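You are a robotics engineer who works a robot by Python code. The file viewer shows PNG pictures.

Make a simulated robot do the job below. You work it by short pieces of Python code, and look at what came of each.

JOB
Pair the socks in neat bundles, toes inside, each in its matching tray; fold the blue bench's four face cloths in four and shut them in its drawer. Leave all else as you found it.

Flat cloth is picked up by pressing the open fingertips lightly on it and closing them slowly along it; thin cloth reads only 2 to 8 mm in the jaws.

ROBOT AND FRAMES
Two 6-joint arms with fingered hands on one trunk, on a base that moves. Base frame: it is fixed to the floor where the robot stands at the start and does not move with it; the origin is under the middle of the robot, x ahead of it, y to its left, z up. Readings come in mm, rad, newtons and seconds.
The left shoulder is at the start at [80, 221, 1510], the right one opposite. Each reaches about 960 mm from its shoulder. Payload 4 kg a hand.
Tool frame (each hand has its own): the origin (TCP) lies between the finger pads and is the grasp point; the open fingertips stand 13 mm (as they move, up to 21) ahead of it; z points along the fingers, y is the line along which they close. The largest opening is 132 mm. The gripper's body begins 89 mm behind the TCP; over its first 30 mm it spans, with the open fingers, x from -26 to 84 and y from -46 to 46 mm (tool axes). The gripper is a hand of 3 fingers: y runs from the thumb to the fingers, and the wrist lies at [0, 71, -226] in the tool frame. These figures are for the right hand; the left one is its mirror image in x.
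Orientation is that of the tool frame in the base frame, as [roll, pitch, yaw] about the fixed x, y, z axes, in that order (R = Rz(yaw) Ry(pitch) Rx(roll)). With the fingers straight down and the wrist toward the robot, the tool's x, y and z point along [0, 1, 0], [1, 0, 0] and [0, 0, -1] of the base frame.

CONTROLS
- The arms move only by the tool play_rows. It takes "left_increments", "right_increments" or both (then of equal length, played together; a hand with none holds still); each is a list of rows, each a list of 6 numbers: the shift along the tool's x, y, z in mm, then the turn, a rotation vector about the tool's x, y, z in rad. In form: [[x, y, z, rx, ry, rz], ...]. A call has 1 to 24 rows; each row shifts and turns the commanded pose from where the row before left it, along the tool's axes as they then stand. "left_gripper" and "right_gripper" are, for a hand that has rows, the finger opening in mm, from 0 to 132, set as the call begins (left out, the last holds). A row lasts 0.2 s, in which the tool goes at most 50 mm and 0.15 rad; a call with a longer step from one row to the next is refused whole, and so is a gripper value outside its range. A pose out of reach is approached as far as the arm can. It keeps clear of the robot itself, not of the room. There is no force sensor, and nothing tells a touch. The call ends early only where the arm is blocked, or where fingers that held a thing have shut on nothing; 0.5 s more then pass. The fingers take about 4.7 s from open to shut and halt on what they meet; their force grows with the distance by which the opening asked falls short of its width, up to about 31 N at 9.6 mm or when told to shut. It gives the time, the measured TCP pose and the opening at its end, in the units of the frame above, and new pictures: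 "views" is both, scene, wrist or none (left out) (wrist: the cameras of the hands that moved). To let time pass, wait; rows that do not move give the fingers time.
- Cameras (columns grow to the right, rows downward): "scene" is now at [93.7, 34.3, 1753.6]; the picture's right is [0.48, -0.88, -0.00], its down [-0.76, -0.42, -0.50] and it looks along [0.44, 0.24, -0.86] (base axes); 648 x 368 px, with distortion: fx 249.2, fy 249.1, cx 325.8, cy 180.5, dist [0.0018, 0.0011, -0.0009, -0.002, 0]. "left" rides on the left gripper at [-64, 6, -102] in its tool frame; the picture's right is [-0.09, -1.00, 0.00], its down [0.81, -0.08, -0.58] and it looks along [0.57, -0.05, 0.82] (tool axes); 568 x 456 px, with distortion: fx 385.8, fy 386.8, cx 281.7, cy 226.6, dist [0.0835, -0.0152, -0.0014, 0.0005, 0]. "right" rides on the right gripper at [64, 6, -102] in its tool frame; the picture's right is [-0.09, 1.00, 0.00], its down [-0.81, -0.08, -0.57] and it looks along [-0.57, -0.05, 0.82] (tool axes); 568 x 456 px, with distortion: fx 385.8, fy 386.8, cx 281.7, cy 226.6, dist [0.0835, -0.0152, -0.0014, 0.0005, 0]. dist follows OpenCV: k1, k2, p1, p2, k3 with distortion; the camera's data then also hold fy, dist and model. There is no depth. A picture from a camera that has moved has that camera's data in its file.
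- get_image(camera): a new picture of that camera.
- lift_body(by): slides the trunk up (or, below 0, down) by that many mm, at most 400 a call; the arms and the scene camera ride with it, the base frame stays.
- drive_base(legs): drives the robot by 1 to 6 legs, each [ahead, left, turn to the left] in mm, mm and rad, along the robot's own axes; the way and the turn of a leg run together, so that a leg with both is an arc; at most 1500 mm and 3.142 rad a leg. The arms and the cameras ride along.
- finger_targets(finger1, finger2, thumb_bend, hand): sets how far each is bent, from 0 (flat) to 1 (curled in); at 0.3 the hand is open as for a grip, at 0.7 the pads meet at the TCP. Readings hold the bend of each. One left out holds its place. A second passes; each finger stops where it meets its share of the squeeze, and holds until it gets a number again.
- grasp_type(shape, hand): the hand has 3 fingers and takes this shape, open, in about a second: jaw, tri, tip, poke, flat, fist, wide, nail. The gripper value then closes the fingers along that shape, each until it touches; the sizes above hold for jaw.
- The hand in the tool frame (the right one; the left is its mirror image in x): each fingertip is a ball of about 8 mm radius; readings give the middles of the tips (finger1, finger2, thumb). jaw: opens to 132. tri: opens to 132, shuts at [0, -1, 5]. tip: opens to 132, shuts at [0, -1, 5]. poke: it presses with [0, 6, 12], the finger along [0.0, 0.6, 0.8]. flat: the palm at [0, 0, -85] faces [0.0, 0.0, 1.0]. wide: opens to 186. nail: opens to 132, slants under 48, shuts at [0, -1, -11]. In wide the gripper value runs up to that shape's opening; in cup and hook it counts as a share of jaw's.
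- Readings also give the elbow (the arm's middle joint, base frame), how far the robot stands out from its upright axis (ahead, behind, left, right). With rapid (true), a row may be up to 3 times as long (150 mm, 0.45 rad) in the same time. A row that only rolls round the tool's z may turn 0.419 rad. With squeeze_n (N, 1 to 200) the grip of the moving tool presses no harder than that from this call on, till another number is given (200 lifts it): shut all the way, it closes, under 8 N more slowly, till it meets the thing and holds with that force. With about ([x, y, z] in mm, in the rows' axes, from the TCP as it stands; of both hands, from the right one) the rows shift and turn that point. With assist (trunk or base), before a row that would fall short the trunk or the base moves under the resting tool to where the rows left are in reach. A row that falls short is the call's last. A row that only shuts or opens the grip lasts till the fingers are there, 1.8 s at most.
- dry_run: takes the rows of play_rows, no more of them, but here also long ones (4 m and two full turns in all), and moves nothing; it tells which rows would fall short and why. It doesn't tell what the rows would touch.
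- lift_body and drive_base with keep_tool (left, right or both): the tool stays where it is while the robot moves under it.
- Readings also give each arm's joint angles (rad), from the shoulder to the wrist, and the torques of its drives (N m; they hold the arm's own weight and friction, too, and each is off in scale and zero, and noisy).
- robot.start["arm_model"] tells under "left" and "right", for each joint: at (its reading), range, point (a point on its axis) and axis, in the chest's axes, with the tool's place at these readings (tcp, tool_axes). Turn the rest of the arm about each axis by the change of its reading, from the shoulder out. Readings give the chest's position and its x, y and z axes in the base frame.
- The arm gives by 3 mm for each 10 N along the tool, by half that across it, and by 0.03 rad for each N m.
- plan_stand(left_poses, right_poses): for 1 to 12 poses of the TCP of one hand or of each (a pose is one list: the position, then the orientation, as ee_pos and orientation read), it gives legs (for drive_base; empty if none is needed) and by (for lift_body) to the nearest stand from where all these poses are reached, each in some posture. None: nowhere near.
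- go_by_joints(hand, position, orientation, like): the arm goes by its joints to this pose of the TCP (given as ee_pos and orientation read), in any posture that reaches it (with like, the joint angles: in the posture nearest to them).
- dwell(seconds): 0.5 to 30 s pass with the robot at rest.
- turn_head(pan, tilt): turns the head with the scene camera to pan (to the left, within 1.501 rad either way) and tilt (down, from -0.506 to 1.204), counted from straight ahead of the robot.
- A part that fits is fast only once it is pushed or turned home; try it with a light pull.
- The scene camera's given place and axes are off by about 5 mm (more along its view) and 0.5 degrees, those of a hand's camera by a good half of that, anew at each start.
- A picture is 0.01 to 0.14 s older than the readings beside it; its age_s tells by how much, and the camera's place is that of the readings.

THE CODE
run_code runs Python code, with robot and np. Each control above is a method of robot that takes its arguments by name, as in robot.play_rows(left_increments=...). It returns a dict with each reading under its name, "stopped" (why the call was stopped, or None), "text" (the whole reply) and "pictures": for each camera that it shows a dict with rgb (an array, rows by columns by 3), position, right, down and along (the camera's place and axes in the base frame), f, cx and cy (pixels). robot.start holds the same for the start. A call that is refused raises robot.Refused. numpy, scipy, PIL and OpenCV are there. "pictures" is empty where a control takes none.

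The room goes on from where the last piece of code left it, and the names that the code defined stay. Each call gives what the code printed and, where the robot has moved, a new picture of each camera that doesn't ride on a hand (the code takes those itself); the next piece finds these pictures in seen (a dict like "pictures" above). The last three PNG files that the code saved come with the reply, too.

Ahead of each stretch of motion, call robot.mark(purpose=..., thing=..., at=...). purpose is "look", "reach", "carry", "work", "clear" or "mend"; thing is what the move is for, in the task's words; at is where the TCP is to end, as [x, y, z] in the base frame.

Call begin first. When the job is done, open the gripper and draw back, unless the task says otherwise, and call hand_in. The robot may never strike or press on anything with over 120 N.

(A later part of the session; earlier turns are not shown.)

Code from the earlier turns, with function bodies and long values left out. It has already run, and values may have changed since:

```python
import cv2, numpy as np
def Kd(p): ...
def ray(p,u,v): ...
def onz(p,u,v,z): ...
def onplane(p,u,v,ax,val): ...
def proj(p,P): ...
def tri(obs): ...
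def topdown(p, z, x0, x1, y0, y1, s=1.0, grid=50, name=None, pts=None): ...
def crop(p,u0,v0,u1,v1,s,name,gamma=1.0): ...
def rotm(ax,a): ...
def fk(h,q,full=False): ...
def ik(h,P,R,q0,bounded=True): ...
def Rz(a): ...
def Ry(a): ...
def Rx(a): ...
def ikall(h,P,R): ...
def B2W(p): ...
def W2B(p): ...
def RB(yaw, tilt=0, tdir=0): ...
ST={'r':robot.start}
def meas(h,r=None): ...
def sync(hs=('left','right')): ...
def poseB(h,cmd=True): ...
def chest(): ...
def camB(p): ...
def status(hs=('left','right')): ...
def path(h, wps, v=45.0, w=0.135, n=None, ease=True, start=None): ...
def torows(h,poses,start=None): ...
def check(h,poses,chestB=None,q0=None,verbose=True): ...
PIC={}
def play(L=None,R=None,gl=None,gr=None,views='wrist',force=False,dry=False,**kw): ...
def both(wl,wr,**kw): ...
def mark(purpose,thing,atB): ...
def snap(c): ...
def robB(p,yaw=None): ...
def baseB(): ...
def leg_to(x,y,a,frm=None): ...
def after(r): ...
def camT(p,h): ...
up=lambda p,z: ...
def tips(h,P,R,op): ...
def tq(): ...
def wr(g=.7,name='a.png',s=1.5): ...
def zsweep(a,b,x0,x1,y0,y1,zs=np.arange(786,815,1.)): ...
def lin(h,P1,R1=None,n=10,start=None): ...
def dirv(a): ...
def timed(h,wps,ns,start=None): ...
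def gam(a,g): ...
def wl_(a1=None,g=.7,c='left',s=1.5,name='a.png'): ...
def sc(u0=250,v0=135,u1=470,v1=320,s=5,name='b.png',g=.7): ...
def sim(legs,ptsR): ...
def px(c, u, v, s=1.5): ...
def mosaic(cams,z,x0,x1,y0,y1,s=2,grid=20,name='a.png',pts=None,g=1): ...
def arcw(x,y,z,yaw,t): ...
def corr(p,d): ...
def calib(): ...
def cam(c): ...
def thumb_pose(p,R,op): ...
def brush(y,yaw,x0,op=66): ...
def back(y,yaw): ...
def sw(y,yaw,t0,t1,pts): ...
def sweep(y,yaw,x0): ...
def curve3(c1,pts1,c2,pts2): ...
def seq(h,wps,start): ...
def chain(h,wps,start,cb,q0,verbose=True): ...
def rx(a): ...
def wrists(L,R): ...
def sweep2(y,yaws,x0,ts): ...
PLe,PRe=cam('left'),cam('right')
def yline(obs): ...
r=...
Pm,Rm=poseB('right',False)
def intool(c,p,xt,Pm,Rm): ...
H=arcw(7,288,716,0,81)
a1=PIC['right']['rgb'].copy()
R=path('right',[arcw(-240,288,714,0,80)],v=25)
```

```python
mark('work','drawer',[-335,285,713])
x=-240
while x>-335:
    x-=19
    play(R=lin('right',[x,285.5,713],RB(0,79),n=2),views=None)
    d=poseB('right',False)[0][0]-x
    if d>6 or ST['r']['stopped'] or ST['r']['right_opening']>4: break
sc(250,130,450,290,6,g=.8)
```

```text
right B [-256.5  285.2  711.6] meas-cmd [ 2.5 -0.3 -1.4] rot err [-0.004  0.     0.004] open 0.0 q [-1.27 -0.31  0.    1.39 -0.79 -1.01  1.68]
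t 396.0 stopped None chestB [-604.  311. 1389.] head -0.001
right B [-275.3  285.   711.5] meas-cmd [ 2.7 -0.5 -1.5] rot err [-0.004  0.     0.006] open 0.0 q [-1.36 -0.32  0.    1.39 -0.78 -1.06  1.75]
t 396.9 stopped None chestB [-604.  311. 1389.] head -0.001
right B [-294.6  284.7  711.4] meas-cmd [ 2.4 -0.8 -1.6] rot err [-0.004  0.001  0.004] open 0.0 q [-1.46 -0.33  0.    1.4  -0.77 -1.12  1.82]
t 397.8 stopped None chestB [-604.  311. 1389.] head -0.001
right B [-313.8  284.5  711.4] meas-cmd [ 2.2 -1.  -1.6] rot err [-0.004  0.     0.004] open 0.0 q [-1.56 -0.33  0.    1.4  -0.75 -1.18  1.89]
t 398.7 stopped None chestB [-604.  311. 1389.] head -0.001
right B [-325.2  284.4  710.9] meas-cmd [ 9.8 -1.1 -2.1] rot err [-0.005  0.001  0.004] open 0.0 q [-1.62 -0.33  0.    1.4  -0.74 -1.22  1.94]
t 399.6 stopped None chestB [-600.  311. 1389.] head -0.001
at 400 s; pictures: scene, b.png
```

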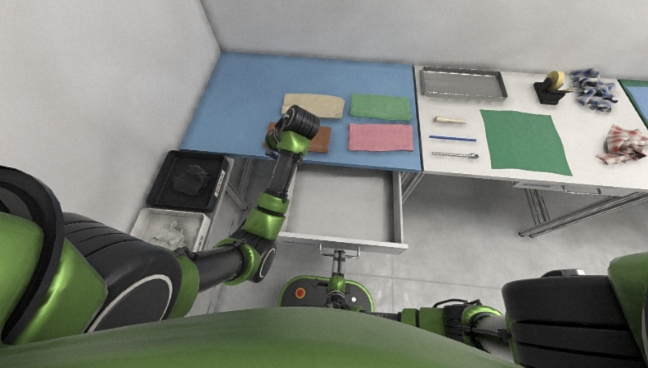

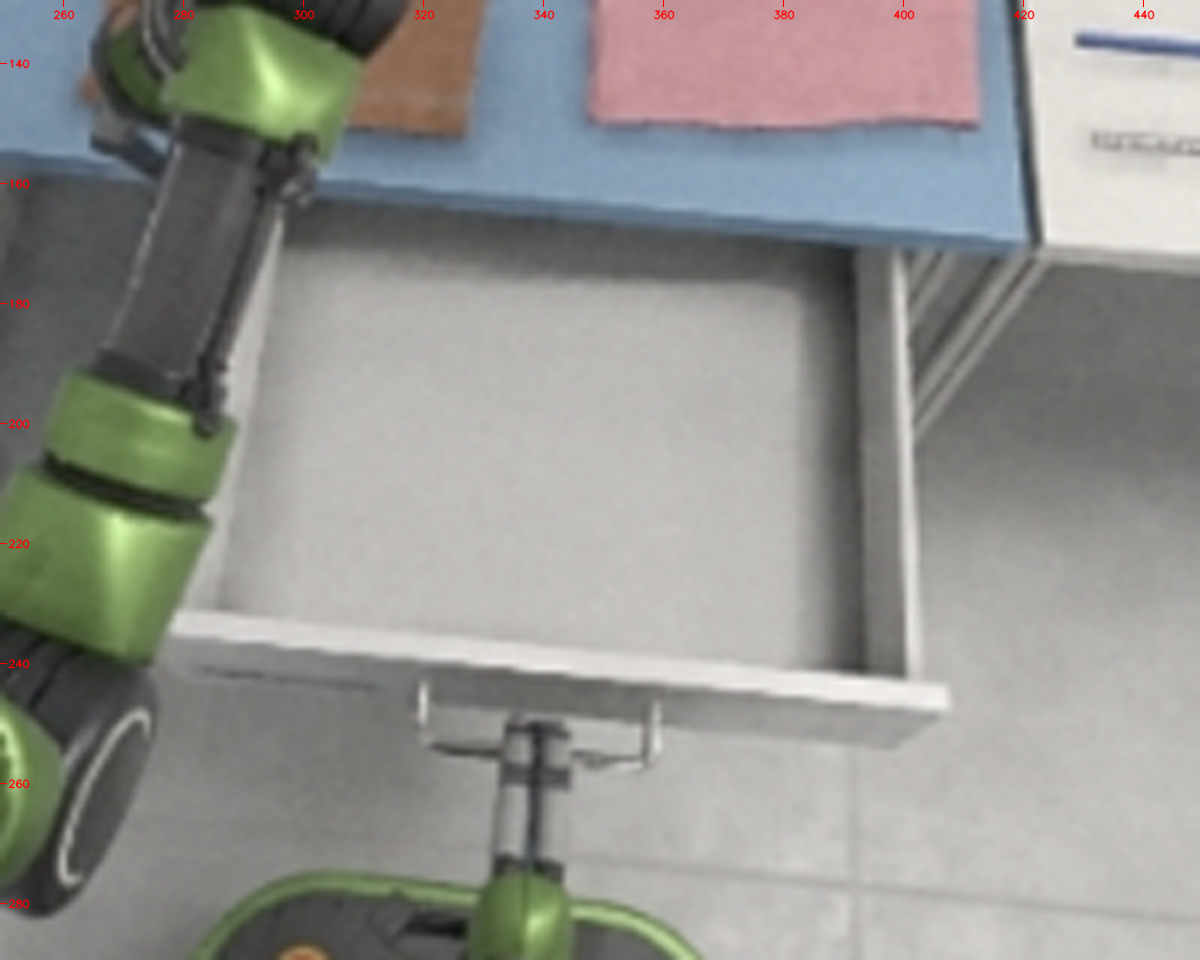

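```python
PS=cam('scene')
for nm,p,zs in [('right wall top in',(400.3,242),(755,765)),('right wall top in far',(398.5,173),(755,765)),('floor right',(393.5,240),(665,675)),('floor right far',(392,175),(665,675)),('floor left',(286,230),(665,675)),('floor left far',(296,170),(665,675)),('front in top',(340,237.5),(771,)),('front out top',(340,242),(771,)),('front right',(407.5,246),(771,))]:
    print(nm,[np.round(onz(PS,*p,z)) for z in zs])
ZF=670
def dsweep(x,y0,sg,yaw,zf=ZF,T=(10,20,27,30)):
    # sg=+1: sweep toward +y ; ends with TCP at y0
    td=-90*sg
    return [(np.array([x,y0-sg*dy,zf+dz],float),RB(yaw,t,td)) for (dy,dz),t in zip([(132,133),(63,73),(16,43),(0,32)],T)]
def feas(h,yaw,pick,x,y0,sg,cb,q0,lean=12):
    s0=arcw(pick[0],pick[1],880,yaw,0)
    w1,m1,q=check(h,[s0]*3+[arcw(*pick,816,yaw,0)],cb,q0,False)
    wps=[arcw(pick[0]-10,pick[1],965,yaw,lean),(np.array([x,y0-sg*132,900.]),RB(yaw,lean,0))]+dsweep(x,y0,sg,yaw)
    w2,m2,q=check(h,path(h,wps,start=s0),cb,q,False)
    return round(w1),round(m1,2),round(w2),round(m2,2)
qL=ST['r']['left_joint angles']; qRm=[0,0.2,0,1.3,0,-1.4,1.6]; qRp=[0,0.2,0,1.3,0,-1.4,-1.6]
for cb in [(-560,311,1389,0),(-500,311,1389,0),(-430,311,1389,0),(-400,311,1389,0),(-370,311,1440,0),(-340,311,1470,0)]:
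    print(cb)
    print('  L brown  back-left ',feas('left',-90,(97,492),-72,340,-1,cb,qL),' back-right',feas('left',-90,(97,492),-72,252,1,cb,qL),' beige',feas('left',-90,(271,455),-72,340,-1,cb,qL))
    print('  R pink front-left',feas('right',-90,(135,162),-213,340,-1,cb,qRm),' front-right',feas('right',-90,(135,162),-213,252,1,cb,qRm),' green',feas('right',-90,(300,162),-213,252,1,cb,qRm))
    print('  R+90 pink back-right',feas('right',90,(135,162),-72,252,1,cb,qRp),' green',feas('right',90,(300,162),-72,252,1,cb,qRp))
```

```text
right wall top in [array([-278.,   75.,  755.]), array([-280.,   78.,  765.])]
right wall top in far [array([ -1.,  75., 755.]), array([ -7.,  78., 765.])]
floor right [array([-250.,   76.,  665.]), array([-252.,   79.,  675.])]
floor right far [array([ 37.,  79., 665.]), array([ 32.,  81., 675.])]
floor left [array([-255.,  497.,  665.]), array([-258.,  495.,  675.])]
floor left far [array([ 16., 501., 665.]), array([ 10., 499., 675.])]
front in top [array([-289.,  287.,  771.])]
front out top [array([-304.,  286.,  771.])]
front right [array([-293.,   55.,  771.])]
(-560, 311, 1389, 0)
  L brown  back-left  (0, np.float64(0.23), 26, np.float64(0.04))  back-right (0, np.float64(0.23), 36, np.float64(0.0))  beige (85, np.float64(0.18), 166, np.float64(0.0))
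  R pink front-left (0, np.float64(0.41), 0, np.float64(0.28))  front-right (0, np.float64(0.41), 0, np.float64(0.13))  green (97, np.float64(0.18), 253, np.float64(0.0))
  R+90 pink back-right (2, np.float64(0.18), 18, np.float64(0.07))  green (104, np.float64(0.18), 172, np.float64(0.0))
(-500, 311, 1389, 0)
  L brown  back-left  (0, np.float64(0.13), 6, np.float64(0.0))  back-right (0, np.float64(0.13), 58, np.float64(0.0))  beige (47, np.float64(0.18), 17, np.float64(0.0))
  R pink front-left (0, np.float64(0.3), 0, np.float64(0.22))  front-right (0, np.float64(0.3), 0, np.float64(0.1))  green (57, np.float64(0.18), 26, np.float64(0.1))
  R+90 pink back-right (0, np.float64(0.16), 0, np.float64(0.01))  green (65, np.float64(0.18), 35, np.float64(0.01))
(-430, 311, 1389, 0)
  L brown  back-left  (0, np.float64(0.04), 31, np.float64(0.0))  back-right (0, np.float64(0.04), 78, np.float64(0.0))  beige (6, np.float64(0.18), 31, np.float64(0.0))
  R pink front-left (0, np.float64(0.22), 0, np.float64(0.15))  front-right (0, np.float64(0.22), 1, np.float64(0.0))  green (13, np.float64(0.18), 0, np.float64(0.0))
  R+90 pink back-right (0, np.float64(0.05), 27, np.float64(0.0))  green (22, np.float64(0.18), 27, np.float64(0.0))
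(-400, 311, 1389, 0)
  L brown  back-left  (0, np.float64(0.01), 42, np.float64(0.0))  back-right (0, np.float64(0.01), 86, np.float64(0.0))  beige (0, np.float64(0.24), 42, np.float64(0.0))
  R pink front-left (0, np.float64(0.19), 0, np.float64(0.14))  front-right (0, np.float64(0.19), 10, np.float64(0.0))  green (0, np.float64(0.42), 9, np.float64(0.0))
  R+90 pink back-right (0, np.float64(0.01), 39, np.float64(0.0))  green (5, np.float64(0.18), 39, np.float64(0.0))
(-370, 311, 1440, 0)
  L brown  back-left  (0, np.float64(0.09), 20, np.float64(0.0))  back-right (0, np.float64(0.09), 72, np.float64(0.0))  beige (0, np.float64(0.29), 20, np.float64(0.0))
  R pink front-left (0, np.float64(0.28), 0, np.float64(0.03))  front-right (0, np.float64(0.28), 0, np.float64(0.08))  green (0, np.float64(0.45), 0, np.float64(0.09))
  R+90 pink back-right (0, np.float64(0.09), 18, np.float64(0.0))  green (5, np.float64(0.18), 18, np.float64(0.0))
(-340, 311, 1470, 0)
  L brown  back-left  (0, np.float64(0.14), 12, np.float64(0.0))  back-right (0, np.float64(0.14), 66, np.float64(0.0))  beige (0, np.float64(0.3), 12, np.float64(0.0))
  R pink front-left (0, np.float64(0.34), 10, np.float64(0.0))  front-right (0, np.float64(0.34), 4, np.float64(0.0))  green (0, np.float64(0.49), 4, np.float64(0.0))
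  R+90 pink back-right (0, np.float64(0.12), 7, np.float64(0.0))  green (1, np.float64(0.18), 7, np.float64(0.0))
at 400 s; pictures: none, as the robot has not moved
```

```python
def q0for(h,yaw): return {('left',-90):[0,.2,0,1.3,0,-1.4,-1.6],('left',90):[0,.2,0,1.3,0,-1.4,1.6],('right',-90):[0,.2,0,1.3,0,-1.4,1.6],('right',90):[0,.2,0,1.3,0,-1.4,-1.6]}[(h,yaw)]
def mg(h,yaw,poses,cb):
    q=check(h,[arcw(cb[0]+480,cb[1]+(221 if h=='left' else -221),cb[2]-600,yaw,10)]*3,cb,q0for(h,yaw),False)[2]
    s=path(h,[poses[0]],start=arcw(cb[0]+480,cb[1]+(221 if h=='left' else -221),cb[2]-600,yaw,10)); q=check(h,s,cb,q,False)[2]
    q=check(h,[poses[0]]*2,cb,q,False)[2]
    s=[poses[0]]+(path(h,poses[1:],start=poses[0]) if len(poses)>1 else [])
    w,m,_=check(h,s,cb,q,False); return '%5.2f'%m if w<1 else '  --%d'%min(w,9)
picks={'brown':(97,492),'beige':(271,455),'pink':(135,162),'green':(300,162)}
for cb in [(-520,311,1389,0),(-450,311,1389,0),(-400,300,1400,0),(-370,300,1440,0),(-340,300,1470,0)]:
    print(cb)
    for h,yaw,x,ps in [('left',-90,-72,('brown','beige')),('left',90,-213,('brown','beige')),('right',-90,-213,('pink','green')),('right',90,-72,('pink','green'))]:
        print('  ',h,yaw,'pick',[mg(h,yaw,[arcw(*picks[p],816,yaw,0),arcw(picks[p][0]-10,picks[p][1],965,yaw,22)],cb) for p in ps],'left slot',mg(h,yaw,dsweep(x,345,-1,yaw),cb),'right slot',mg(h,yaw,dsweep(x,230,1,yaw),cb))
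```

```text
(-520, 311, 1389, 0)
   left -90 pick [' 0.20', '  --9'] left slot   --9 right slot  0.14
   left 90 pick [' 0.29', '  --9'] left slot  0.37 right slot  0.62
   right -90 pick [' 0.36', '  --9'] left slot  0.69 right slot  0.27
   right 90 pick [' 0.21', '  --9'] left slot  0.07 right slot  0.06
(-450, 311, 1389, 0)
   left -90 pick [' 0.13', '  --9'] left slot   --9 right slot  0.01
   left 90 pick [' 0.24', '  --7'] left slot  0.34 right slot  0.45
   right -90 pick [' 0.31', '  --9'] left slot  0.52 right slot  0.33
   right 90 pick [' 0.12', '  --9'] left slot   --9 right slot   --9
(-400, 300, 1400, 0)
   left -90 pick [' 0.13', ' 0.25'] left slot   --9 right slot   --9
   left 90 pick [' 0.23', ' 0.39'] left slot  0.32 right slot  0.32
   right -90 pick [' 0.33', ' 0.33'] left slot  0.35 right slot  0.32
   right 90 pick [' 0.08', '  --9'] left slot   --9 right slot   --9
(-370, 300, 1440, 0)
   left -90 pick [' 0.19', ' 0.29'] left slot   --9 right slot  0.04
   left 90 pick [' 0.31', ' 0.45'] left slot  0.22 right slot  0.25
   right -90 pick [' 0.41', ' 0.45'] left slot  0.28 right slot  0.26
   right 90 pick [' 0.12', '  --6'] left slot  0.02 right slot   --9
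(-340, 300, 1470, 0)
   left -90 pick [' 0.24', ' 0.31'] left slot   --8 right slot  0.11
   left 90 pick [' 0.37', ' 0.49'] left slot  0.09 right slot  0.14
   right -90 pick [' 0.47', ' 0.53'] left slot  0.16 right slot  0.12
   right 90 pick [' 0.16', '  --2'] left slot  0.09 right slot   --6
at 400 s; pictures: none, as the robot has not moved
```

```python
def leanF(R,a): return rotm([0,-1,0],np.radians(a))@R
print(np.round(leanF(RB(90),15)[:,2],2))
def dsweep(x,y0,sg,yaw,zf=ZF,T=(10,20,27,30),lean=0):
    td=-90*sg
    return [(np.array([x,y0-sg*dy,zf+dz],float),leanF(RB(yaw,t,td),lean)) for (dy,dz),t in zip([(132,133),(63,73),(16,43),(0,32)],T)]
for cb in [(-400,295,1389,0),(-385,295,1389,0)]:
    print(cb)
    for h,yaw,ps,y0,sg in [('left',90,('brown','beige'),345,-1),('right',-90,('pink','green'),230,1)]:
        print('  ',h,yaw,'pick',[mg(h,yaw,[arcw(*picks[p],816,yaw,0),arcw(picks[p][0]-10,picks[p][1],965,yaw,10)],cb) for p in ps],
          'front',mg(h,yaw,[arcw(-213,y0-sg*132,930,yaw,15)]+dsweep(-213,y0,sg,yaw),cb),'back',mg(h,yaw,[arcw(-85,y0-sg*132,950,yaw,15)]+dsweep(-75,y0,sg,yaw,lean=15),cb))
# release and turn
R1_=timed('right',[arcw(-325,284.5,712,0,79),arcw(-325,284.5,712,0,79),arcw(-362,284,718,0,77)],[1,5,3])
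R2_=path('right',[arcw(-372,270,790,-8,66),arcw(-310,230,880,-40,42),arcw(-80,178,900,-90,4)],start=R1_[-1])
L_=path('left',[arcw(-100,503,900,0,30),arcw(-115,508,900,90,4)],n=len(R1_)+len(R2_))
play(L_,R1_+R2_,dry=True); print(wrists(L_,R1_+R2_))
```

```text
[ 0.26  0.   -0.97]
(-400, 295, 1389, 0)
   left 90 pick [' 0.03', ' 0.24'] front   --9 back  0.03
   right -90 pick [' 0.14', ' 0.31'] front   --9 back  0.03
(-385, 295, 1389, 0)
   left 90 pick [' 0.02', ' 0.22'] front   --9 back  0.00
   right -90 pick [' 0.13', ' 0.28'] front   --9 back  0.00
 check left n 26 err 40.8 margin 0.00 (j5) jump 0.15 qend [ 0.12  0.08  0.    1.92  0.76 -1.91  1.72]
 check right n 26 err 0.0 margin 0.09 (j0) jump 0.25 qend [-0.04  0.16  0.    1.81  0.72 -1.8   1.82]
423.122318253771
at 400 s; pictures: none, as the robot has not moved
```

```python
def carry(p,x,y0,sg,yaw,lean):
    ys=y0-sg*132
    if x<-150: w=[arcw(p[0]-5,p[1],955,yaw,12),arcw(-80,(p[1]+2*ys)/3,950,yaw,26),(np.array([x+10,ys,860.]),leanF(RB(yaw,4,-90*sg),16))]
    else: w=[arcw(p[0]-5,p[1],955,yaw,12),arcw(-65,ys,950,yaw,24),(np.array([x-10,ys,870.]),leanF(RB(yaw,4,-90*sg),18))]
    return w+dsweep(x,y0,sg,yaw,lean=lean)
for cb in [(-400,295,1400,0),(-380,295,1425,0),(-360,295,1450,0)]:
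    print(cb)
    for h,yaw,ps,y0,sg in [('left',90,('brown','beige'),345,-1),('right',-90,('pink','green'),230,1)]:
        print('  ',h,yaw,'pick',[mg(h,yaw,[arcw(*picks[p],816,yaw,0)],cb) for p in ps],
          'front',mg(h,yaw,carry(picks[ps[0]],-213,y0,sg,yaw,0),cb),'back',mg(h,yaw,carry(picks[ps[1]],-75,y0,sg,yaw,15),cb))
L_=path('left',[arcw(-85,503,880,0,42),arcw(-115,508,880,90,8)],n=len(R1_)+len(R2_)); check('left',L_)
```

```text
(-400, 295, 1400, 0)
   left 90 pick [' 0.26', ' 0.54'] front  0.01 back  0.06
   right -90 pick [' 0.38', ' 0.33'] front  0.00 back  0.06
(-380, 295, 1425, 0)
   left 90 pick [' 0.30', ' 0.56'] front  0.06 back  0.09
   right -90 pick [' 0.42', ' 0.44'] front  0.05 back  0.10
(-360, 295, 1450, 0)
   left 90 pick [' 0.35', ' 0.58'] front  0.12 back  0.14
   right -90 pick [' 0.47', ' 0.49'] front  0.11 back  0.14
 check left n 26 err 12.0 margin 0.00 (j5) jump 0.14 qend [ 0.13  0.03  0.    1.92  0.74 -1.82  1.63]
at 400 s; pictures: none, as the robot has not moved
```

```python
R1_=timed('right',[arcw(-325,284.5,712,0,79),arcw(-325,284.5,712,0,79),arcw(-362,284,718,0,77)],[1,5,3])
R2_=path('right',[arcw(-372,270,785,-8,66),arcw(-310,230,850,-40,42),arcw(-112,178,850,-90,3)],start=R1_[-1])
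L_=path('left',[arcw(-95,503,865,0,42),arcw(-148,508,850,90,3)],n=len(R1_)+len(R2_))
play(L_,R1_+R2_,dry=True)
mark('clear','drawer',[-112,178,850])
play(L_,R1_+R2_,gl=40,gr=36,views=None)
mark('reach','pink face cloth',[135,162,910])
r=robot.lift_body(by=60); after(r)
r=robot.drive_base(legs=[leg_to(-362,295,0)]); after(r)
snap('left');snap('right'); wr(.85,'a.png')
mosaic([cam('left')],806,-40,230,330,660,s=2,grid=50,name='b.png'); mosaic([cam('right')],806,0,270,0,330,s=2,grid=50,name='c.png')
```

```text
check left n 26 err 9.6 margin 0.00 (j5) jump 0.14 qend [ 0.13 -0.02  0.    1.89  0.73 -1.84  1.63]
 check right n 26 err 0.0 margin 0.09 (j0) jump 0.25 qend [-0.04  0.06  0.    1.79  0.7  -1.72  1.75]
 check left n 26 err 9.6 margin 0.00 (j5) jump 0.14 qend [ 0.13 -0.02  0.    1.89  0.73 -1.84  1.63]
Traceback (most recent call last):
  File "code147", line 6, in <module>
    play(L_,R1_+R2_,gl=40,gr=36,views=None)
    ~~~~^^^^^^^^^^^^^^^^^^^^^^^^^^^^^^^^^^^
  File "code6", line 81, in play
    check(h,S[h]); raise RuntimeError('model says unreachable')
                   ^^^^^^^^^^^^^^^^^^^^^^^^^^^^^^^^^^^^^^^^^^^^
RuntimeError: model says unreachable
at 400 s; pictures: none, as the robot has not moved
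```

```python
L_=path('left',[arcw(-80,498,880,-45,36),arcw(-90,502,862,10,46),arcw(-148,508,850,90,3)],n=len(R1_)+len(R2_),w=.145)
w,m,_=check('left',L_); rr=np.array(torows('left',L_)); print(np.linalg.norm(rr[:,3:],axis=1).max())
if w<1 and np.linalg.norm(rr[:,3:],axis=1).max()<.149:
    mark('clear','drawer',[-112,178,850])
    play(L_,R1_+R2_,gl=40,gr=36,views=None)
    mark('reach','pink face cloth',[135,162,910])
    r=robot.lift_body(by=60); after(r)
    r=robot.drive_base(legs=[leg_to(-362,295,0)]); after(r)
    snap('left');snap('right'); wr(.85,'a.png')
    mosaic([cam('left')],806,-40,230,330,660,s=2,grid=50,name='b.png'); mosaic([cam('right')],806,0,270,0,330,s=2,grid=50,name='c.png')
```

```text
check left n 26 err 0.0 margin 0.04 (j5) jump 0.16 qend [ 0.13 -0.02  0.    1.89  0.73 -1.84  1.63]
0.14144233829521372
left B [-148.4  507.8  849.6] meas-cmd [-0.4 -0.2 -0.4] rot err [ 0.002  0.    -0.004] open 40.5 q [ 0.13 -0.02  0.    1.89  0.73 -1.83  1.63]
right B [-111.2  177.7  849.6] meas-cmd [ 0.8 -0.3 -0.4] rot err [0.002 0.001 0.007] open 36.0 q [-0.04  0.07  0.    1.78  0.71 -1.72  1.74]
t 405.9 stopped None chestB [-604.  311. 1389.] head -0.001
base [-607.597  311.577   -0.001]
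left B [-148.3  507.9  908.6] meas-cmd [0. 0. 0.] rot err [0. 0. 0.] open 40.5 q [ 0.13 -0.02  0.    1.88  0.73 -1.83  1.63]
right B [-111.3  177.6  909.5] meas-cmd [0. 0. 0.] rot err [0. 0. 0.] open 36.0 q [-0.04  0.07  0.    1.78  0.71 -1.72  1.74]
t 407.2 stopped None chestB [-604.  311. 1449.] head -0.001
base [-355.123  295.488    0.   ]
left B [101.6 491.1 908.7] meas-cmd [0. 0. 0.] rot err [0. 0. 0.] open 40.5 q [ 0.13 -0.02  0.    1.88  0.73 -1.83  1.63]
right B [138.7 161.3 909.1] meas-cmd [0. 0. 0.] rot err [0. 0. 0.] open 36.0 q [-0.04  0.07  0.    1.78  0.71 -1.72  1.74]
t 409.7 stopped None chestB [-354.  295. 1449.] head 0.0
at 410 s; pictures: scene, a.png, b.png, c.png
```

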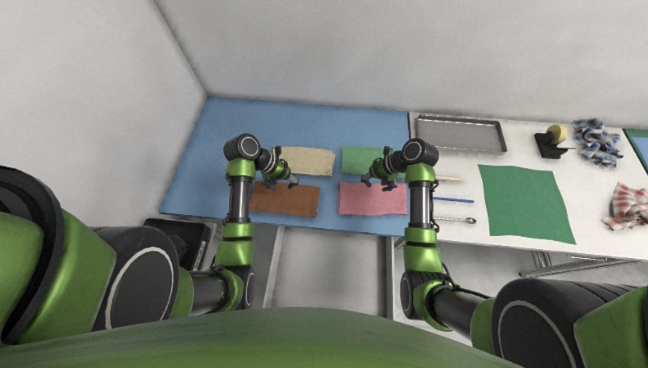

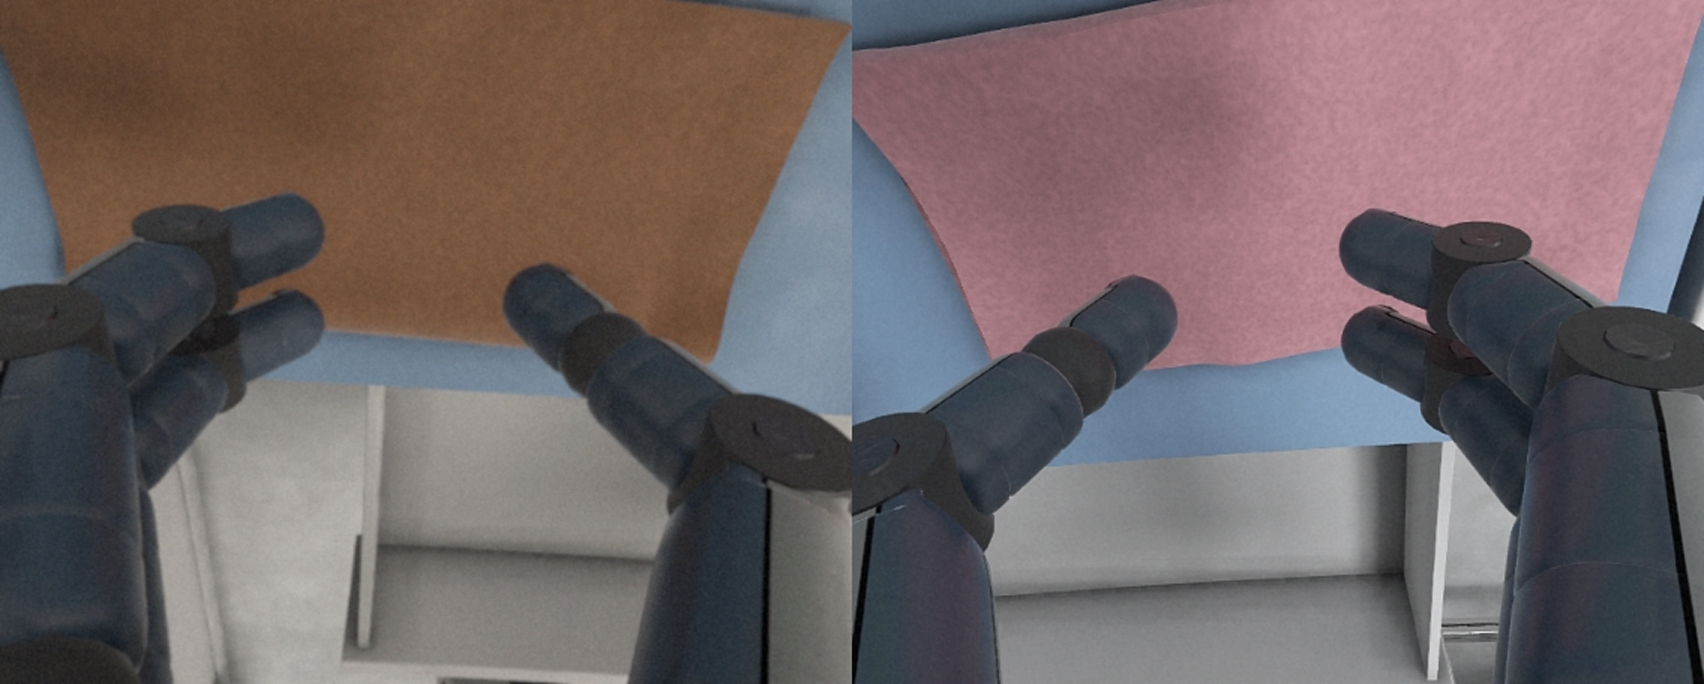

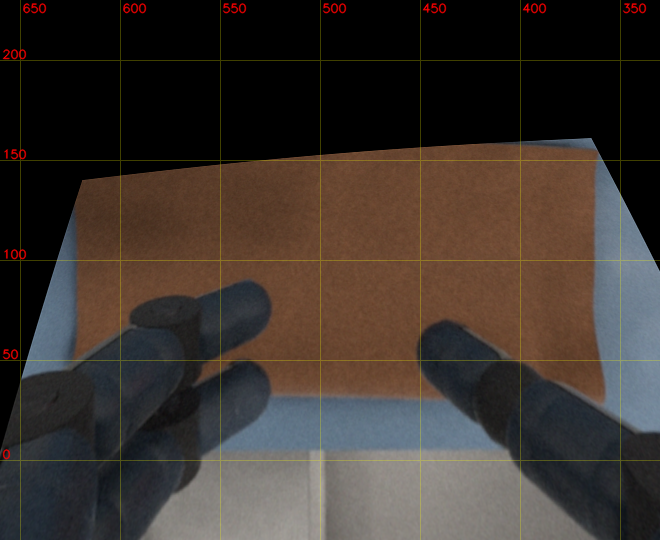

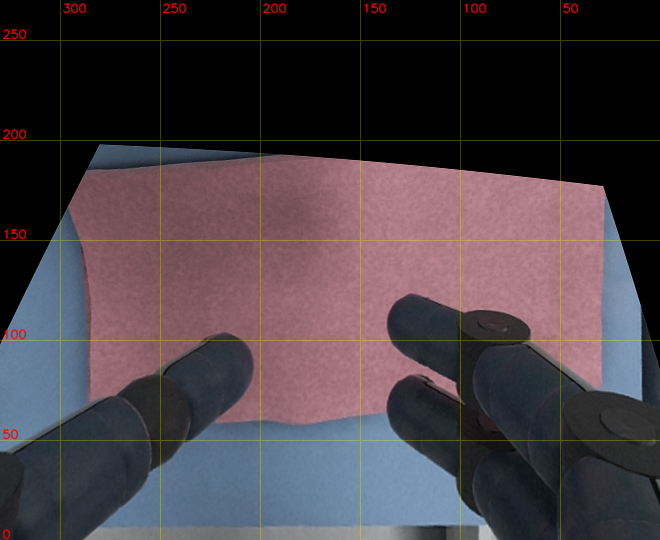

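```python
PLf,PRf=cam('left'),cam('right')
for nm,c,p in [('floor left corner',PLf,px('left',378,545)),('floor right corner',PRf,px('right',1403,574)),('left wall top in',PLf,px('left',371,645)),('right wall top in',PRf,px('right',1428,678)),('front top in',PLf,px('left',500,668))]:
    o,r=ray(c,*p); print(nm,[np.round(o+r*(x-o[0])/r[0]) for x in (-288,-283)])
G=arcw(129,155.5,815.5,-90,0); mark('reach','pink face cloth',G[0])
play(R=timed('right',[arcw(129,155.5,830,-90,0),G],[4,2]),gr=48); a1=PIC['right']['rgb'].copy()
play(R=[G]*10,gr=0); wl_(a1,.85,'right',1.5); print(ST['r']['right_fingertips'])
```

```text
floor left corner [array([-288.,  497.,  661.]), array([-283.,  497.,  665.])]
floor right corner [array([-288.,   74.,  662.]), array([-283.,   75.,  665.])]
left wall top in [array([-288.,  497.,  753.]), array([-283.,  497.,  756.])]
right wall top in [array([-288.,   72.,  754.]), array([-283.,   73.,  757.])]
front top in [array([-288.,  396.,  766.]), array([-283.,  397.,  769.])]
right B [128.4 155.3 819. ] meas-cmd [-0.6 -0.2  3.5] rot err [-0.004 -0.004 -0.005] open 48.3 q [-0.03  0.06  0.    1.52  0.69 -1.56  1.6 ]
t 411.4 stopped None chestB [-357.  295. 1449.] head 0.0
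right B [129.3 155.1 818.3] meas-cmd [ 0.3 -0.4  2.8] rot err [-0.004 -0.004 -0.003] open 10.9 q [-0.03  0.06  0.    1.52  0.7  -1.56  1.6 ]
t 416.1 stopped None chestB [-356.  295. 1449.] head 0.0
[[11.9, 9.4, 3.3], [-12.3, 7.2, 5.1], [0.0, -13.6, 2.1]]
at 416 s; pictures: scene, a.png
```

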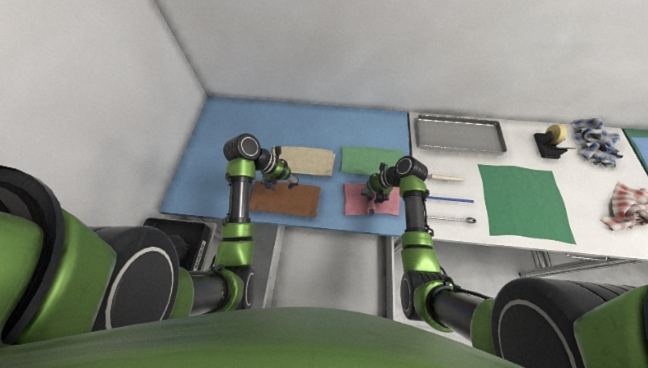

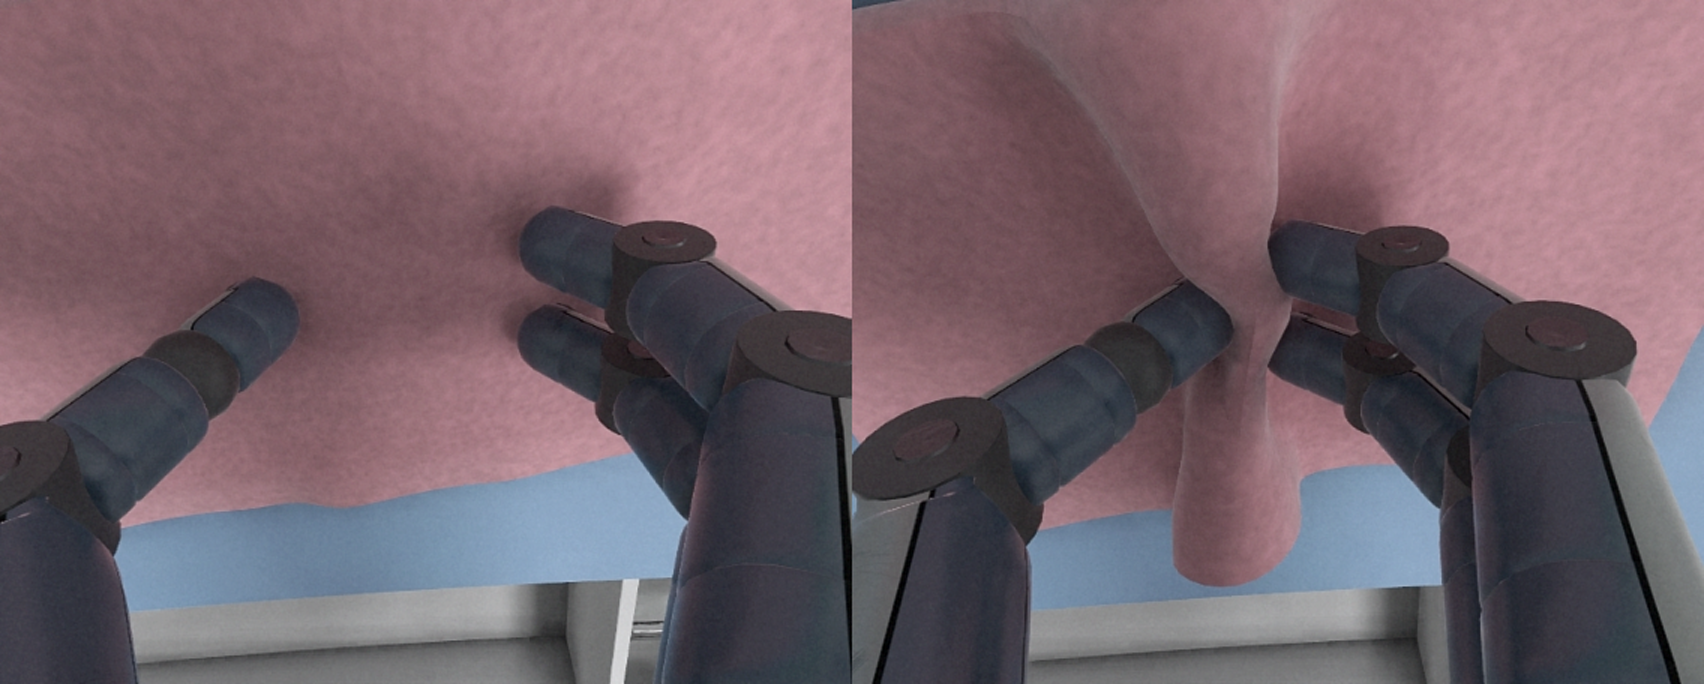

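```python
mark('carry','pink face cloth',[120,155,965])
play(R=timed('right',[arcw(129,155.5,870,-90,0),arcw(122,155,965,-90,4)],[3,4])); snap('left'); wr(.85,'a.png'); sc(320,130,440,240,8,g=.9)
```

```text
right B [120.4 155.2 966. ] meas-cmd [-1.6  0.2  1. ] rot err [ 0.004 -0.002  0.   ] open 10.5 q [-0.03  0.05  0.    1.97  0.73 -1.84  1.84]
t 418.1 stopped None chestB [-355.  295. 1449.] head 0.0
at 420 s; pictures: scene, a.png, b.png
```

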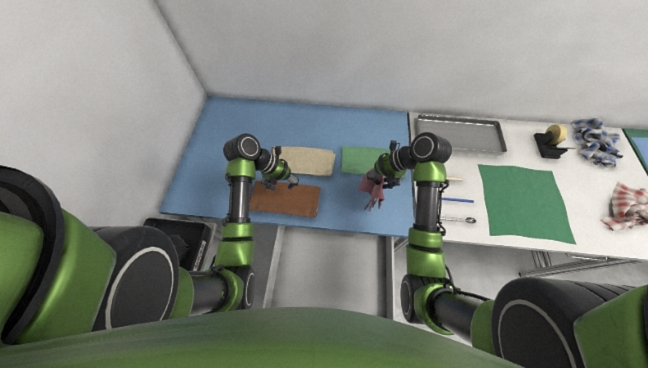

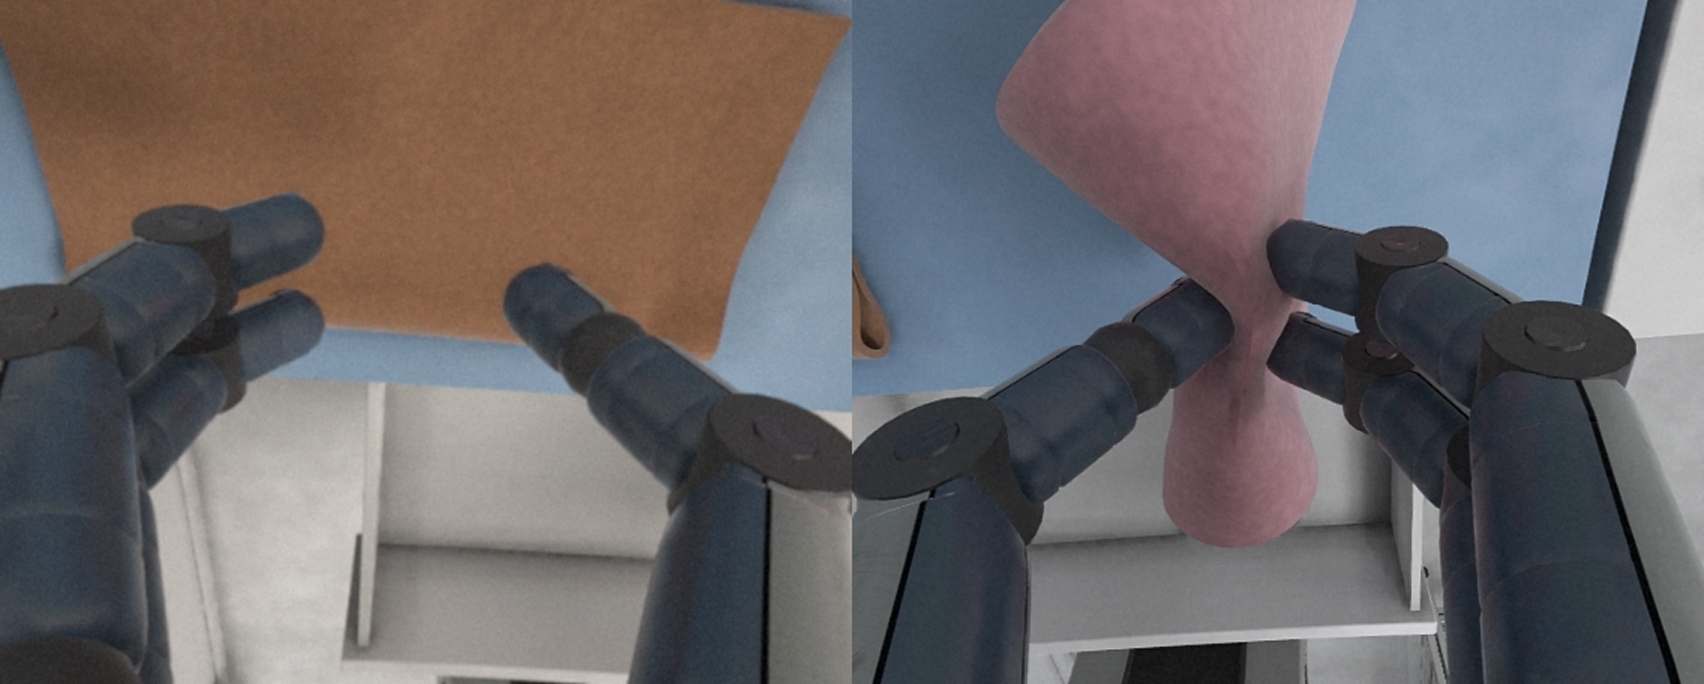

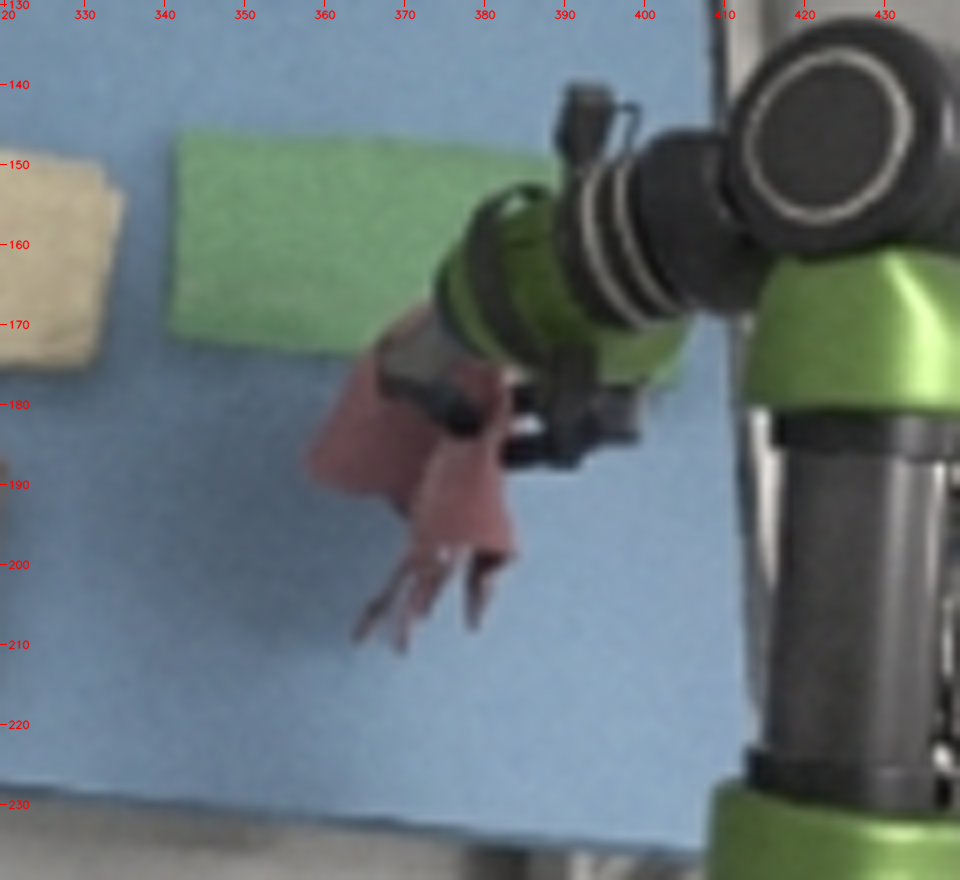

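```python
PS,PR=cam('scene'),cam('right')
print('flute tip',tri([(PS,357.5,187),(PR,*px('right',997,105))]))
print('ridge near end',tri([(PS,377,198),(PR,*px('right',1240,547))]))
for p in [(364,210),(369.5,211),(372,206),(378.5,208),(370,194),(373,167)]: print(p,[np.round(onz(PS,*p,z)) for z in (825,845,865)])
for nm,obs in [('floor right corner',[(PRf,*px('right',1403,574)),(PR,*px('right',1391,522))]),('right wall top',[(PRf,*px('right',1428,678)),(PR,*px('right',1411,610))])]:
    print(nm,tri(obs))
    o,r=ray(*obs[1]); print([np.round(o+r*(x-o[0])/r[0]) for x in (-288,-283)])
crop(PS,345,155,400,220,14,'b.png',gamma=.7)
```

```text
flute tip (array([146.407, 230.799, 870.108]), [array([-1.7, -2.1]), array([21.2, 12.5])])
ridge near end (array([ 58.058, 168.465, 970.383]), [array([0.8, 0.2]), array([-6.2, -1.1])])
(364, 210) [array([ 70., 191., 825.]), array([ 62., 194., 845.]), array([ 55., 196., 865.])]
(369.5, 211) [array([ 68., 171., 825.]), array([ 61., 174., 845.]), array([ 53., 177., 865.])]
(372, 206) [array([ 89., 162., 825.]), array([ 81., 166., 845.]), array([ 73., 169., 865.])]
(378.5, 208) [array([ 83., 138., 825.]), array([ 75., 142., 845.]), array([ 68., 146., 865.])]
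(370, 194) [array([137., 171., 825.]), array([127., 174., 845.]), array([118., 177., 865.])]
(373, 167) [array([256., 162., 825.]), array([244., 166., 845.]), array([232., 169., 865.])]
floor right corner (array([-277.257,   75.251,  669.557]), [array([ 0.3, -0.1]), array([-0.3,  0. ])])
[array([-288.,   73.,  660.]), array([-283.,   74.,  664.])]
right wall top (array([-291.016,   71.669,  752.737]), [array([-0.1,  0. ]), array([ 0.1, -0.1])])
[array([-288.,   72.,  755.]), array([-283.,   73.,  758.])]
at 420 s; pictures: b.png
```

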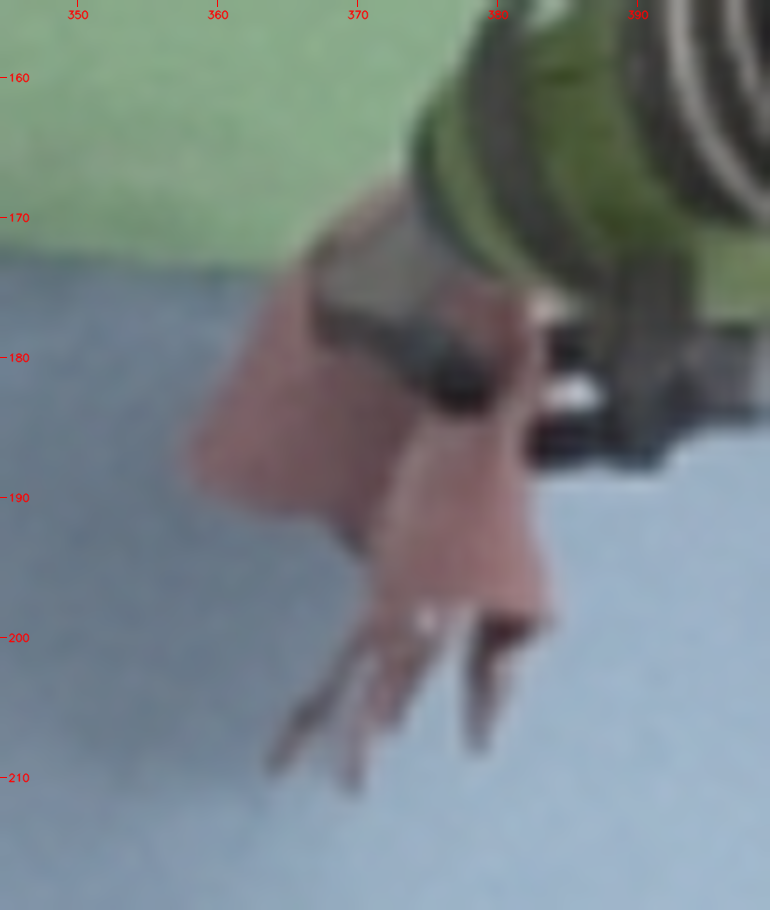

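```python
ZF=667
def dsweep(x,y0,sg,yaw,zf=ZF,T=(6,18,26,30),lean=(0,0,0,0),D=(150,68,18,0),Z=(134,78,47,36)):
    return [(np.array([x,y0-sg*dy,zf+dz],float),leanF(RB(yaw,t,-90*sg),ln)) for dy,dz,t,ln in zip(D,Z,T,lean)]
def tryp(h,wps,start,cb,q0):
    s=path(h,wps,start=start); return check(h,s,cb,q0)
qR=ST['r']['right_joint angles']; qL=ST['r']['left_joint angles']
for cb in [(-355,295,1449,0),(-420,295,1449,0)]:
    print(cb)
    for y0,D in [(175,(165,68,18,0)),(348,(125,63,16,0))]:
        w=[arcw(-80,(155+2*(y0+D[0]))/3,950,-90,26),(np.array([-200,y0+D[0],850.]),leanF(RB(-90,0,90),14))]+dsweep(-210,y0,-1,-90,D=D,lean=(6,0,0,0))
        tryp('right',w,poseB('right'),cb,qR)
    for y0,D in [(397,(165,68,18,0)),(224,(125,63,16,0))]:
        w=[arcw(90,492,960,90,10),arcw(-75,y0-D[0],950,90,24),(np.array([-80,y0-D[0],860.]),leanF(RB(90,0,90),18))]+dsweep(-72,y0,1,90,D=D,lean=(15,)*4)
        tryp('left',w,poseB('left'),cb,qL)
```

```text
(-355, 295, 1449, 0)
 check right n 18 err 0.0 margin 0.03 (j6) jump 0.73 qend [ 0.83 -0.51  0.    1.42  0.74 -1.91  0.61]
 check right n 19 err 2.1 margin 0.00 (j6) jump 0.74 qend [-0.98 -0.46  0.    1.4   1.92 -0.59  0.94]
 check left n 23 err 0.0 margin 0.14 (j5) jump 0.33 qend [ 0.33 -0.33  0.    1.3   1.16 -1.57  0.65]
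 check left n 25 err 0.0 margin 0.14 (j5) jump 0.47 qend [-0.62 -0.27  0.    1.26  1.66 -0.8   0.8 ]
(-420, 295, 1449, 0)
 check right n 18 err 0.0 margin 0.23 (j5) jump 0.40 qend [ 0.5  -0.4   0.    1.36  0.99 -1.75  0.82]
 check right n 19 err 0.0 margin 0.22 (j6) jump 0.46 qend [-0.65 -0.36  0.    1.34  1.61 -0.85  1.08]
 check left n 23 err 0.0 margin 0.17 (j5) jump 0.26 qend [ 0.24 -0.19  0.    1.19  1.21 -1.51  0.71]
 check left n 25 err 0.0 margin 0.17 (j5) jump 0.36 qend [-0.47 -0.13  0.    1.14  1.56 -0.92  0.83]
at 420 s; pictures: none, as the robot has not moved
```

```python
cb=(-355,295,1449,0)
for y0,D in [(175,(160,68,18,0)),(348,(125,63,16,0))]:
  for ln,xm,zm in [(10,-150,850),(14,-140,860),(6,-160,830)]:
    ys=y0+D[0]
    w=[arcw(-78,(155+2*ys)/3,950,-90,24),(np.array([xm,ys,zm],float),leanF(RB(-90,0,90),ln))]+dsweep(-208,y0,-1,-90,D=D,lean=(2,0,0,0),T=(0,16,25,28))
    print(y0,ln,end=''); tryp('right',w,poseB('right'),cb,qR)
```

```text
175 10 check right n 17 err 0.0 margin 0.14 (j5) jump 0.72 qend [ 0.77 -0.52  0.    1.45  0.77 -1.87  0.64]
175 14 check right n 18 err 0.0 margin 0.14 (j5) jump 0.70 qend [ 0.77 -0.52  0.    1.45  0.77 -1.87  0.64]
175 6 check right n 18 err 0.0 margin 0.14 (j5) jump 0.69 qend [ 0.77 -0.52  0.    1.45  0.77 -1.87  0.64]
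348 10 check right n 18 err 0.0 margin 0.09 (j6) jump 0.70 qend [-1.   -0.46  0.    1.42  1.84 -0.55  1.02]
348 14 check right n 18 err 0.0 margin 0.09 (j6) jump 0.70 qend [-1.   -0.46  0.    1.42  1.84 -0.55  1.02]
348 6 check right n 18 err 0.0 margin 0.10 (j6) jump 0.70 qend [-1.   -0.46  0.    1.42  1.84 -0.55  1.02]
at 420 s; pictures: none, as the robot has not moved
```

```python
mark('carry','pink face cloth',[-208,175,703])
r=robot.drive_base(legs=[leg_to(-435,295,0)]); after(r)
y0=175; D=(165,68,18,0); ys=y0+D[0]
w=[arcw(-78,270,955,-90,18),(np.array([-180,ys,870.]),leanF(RB(-90,0,90),10)),(np.array([-208,ys,822.]),RB(-90,2,90))]
R=path('right',w,v=38); play(R=R,dry=True); play(R=R); snap('left'); wr(.85,'a.png'); sc(270,170,430,320,7,g=.9)
```

```text
base [-434.522  292.484    0.006]
left B [ 21.9 490.2 908.6] meas-cmd [0. 0. 0.] rot err [0. 0. 0.] open 40.5 q [ 0.13 -0.02  0.    1.89  0.73 -1.83  1.63]
right B [ 42.6 154.2 965. ] meas-cmd [0. 0. 0.] rot err [0. 0. 0.] open 10.5 q [-0.03  0.05  0.    1.97  0.73 -1.84  1.84]
t 422.6 stopped None chestB [-433.  294. 1449.] head 0.006
 check right n 12 err 0.0 margin 0.21 (j5) jump 0.13 qend [-0.91 -0.37  0.    1.93  0.51 -1.01  2.32]
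right B [-209.1  339.8  822.1] meas-cmd [-1.1 -0.2  0.1] rot err [ 0.002 -0.002  0.   ] open 10.5 q [-0.91 -0.38  0.    1.94  0.51 -1.    2.32]
t 426.4 stopped None chestB [-436.  294. 1449.] head 0.006
at 427 s; pictures: scene, a.png, b.png
```

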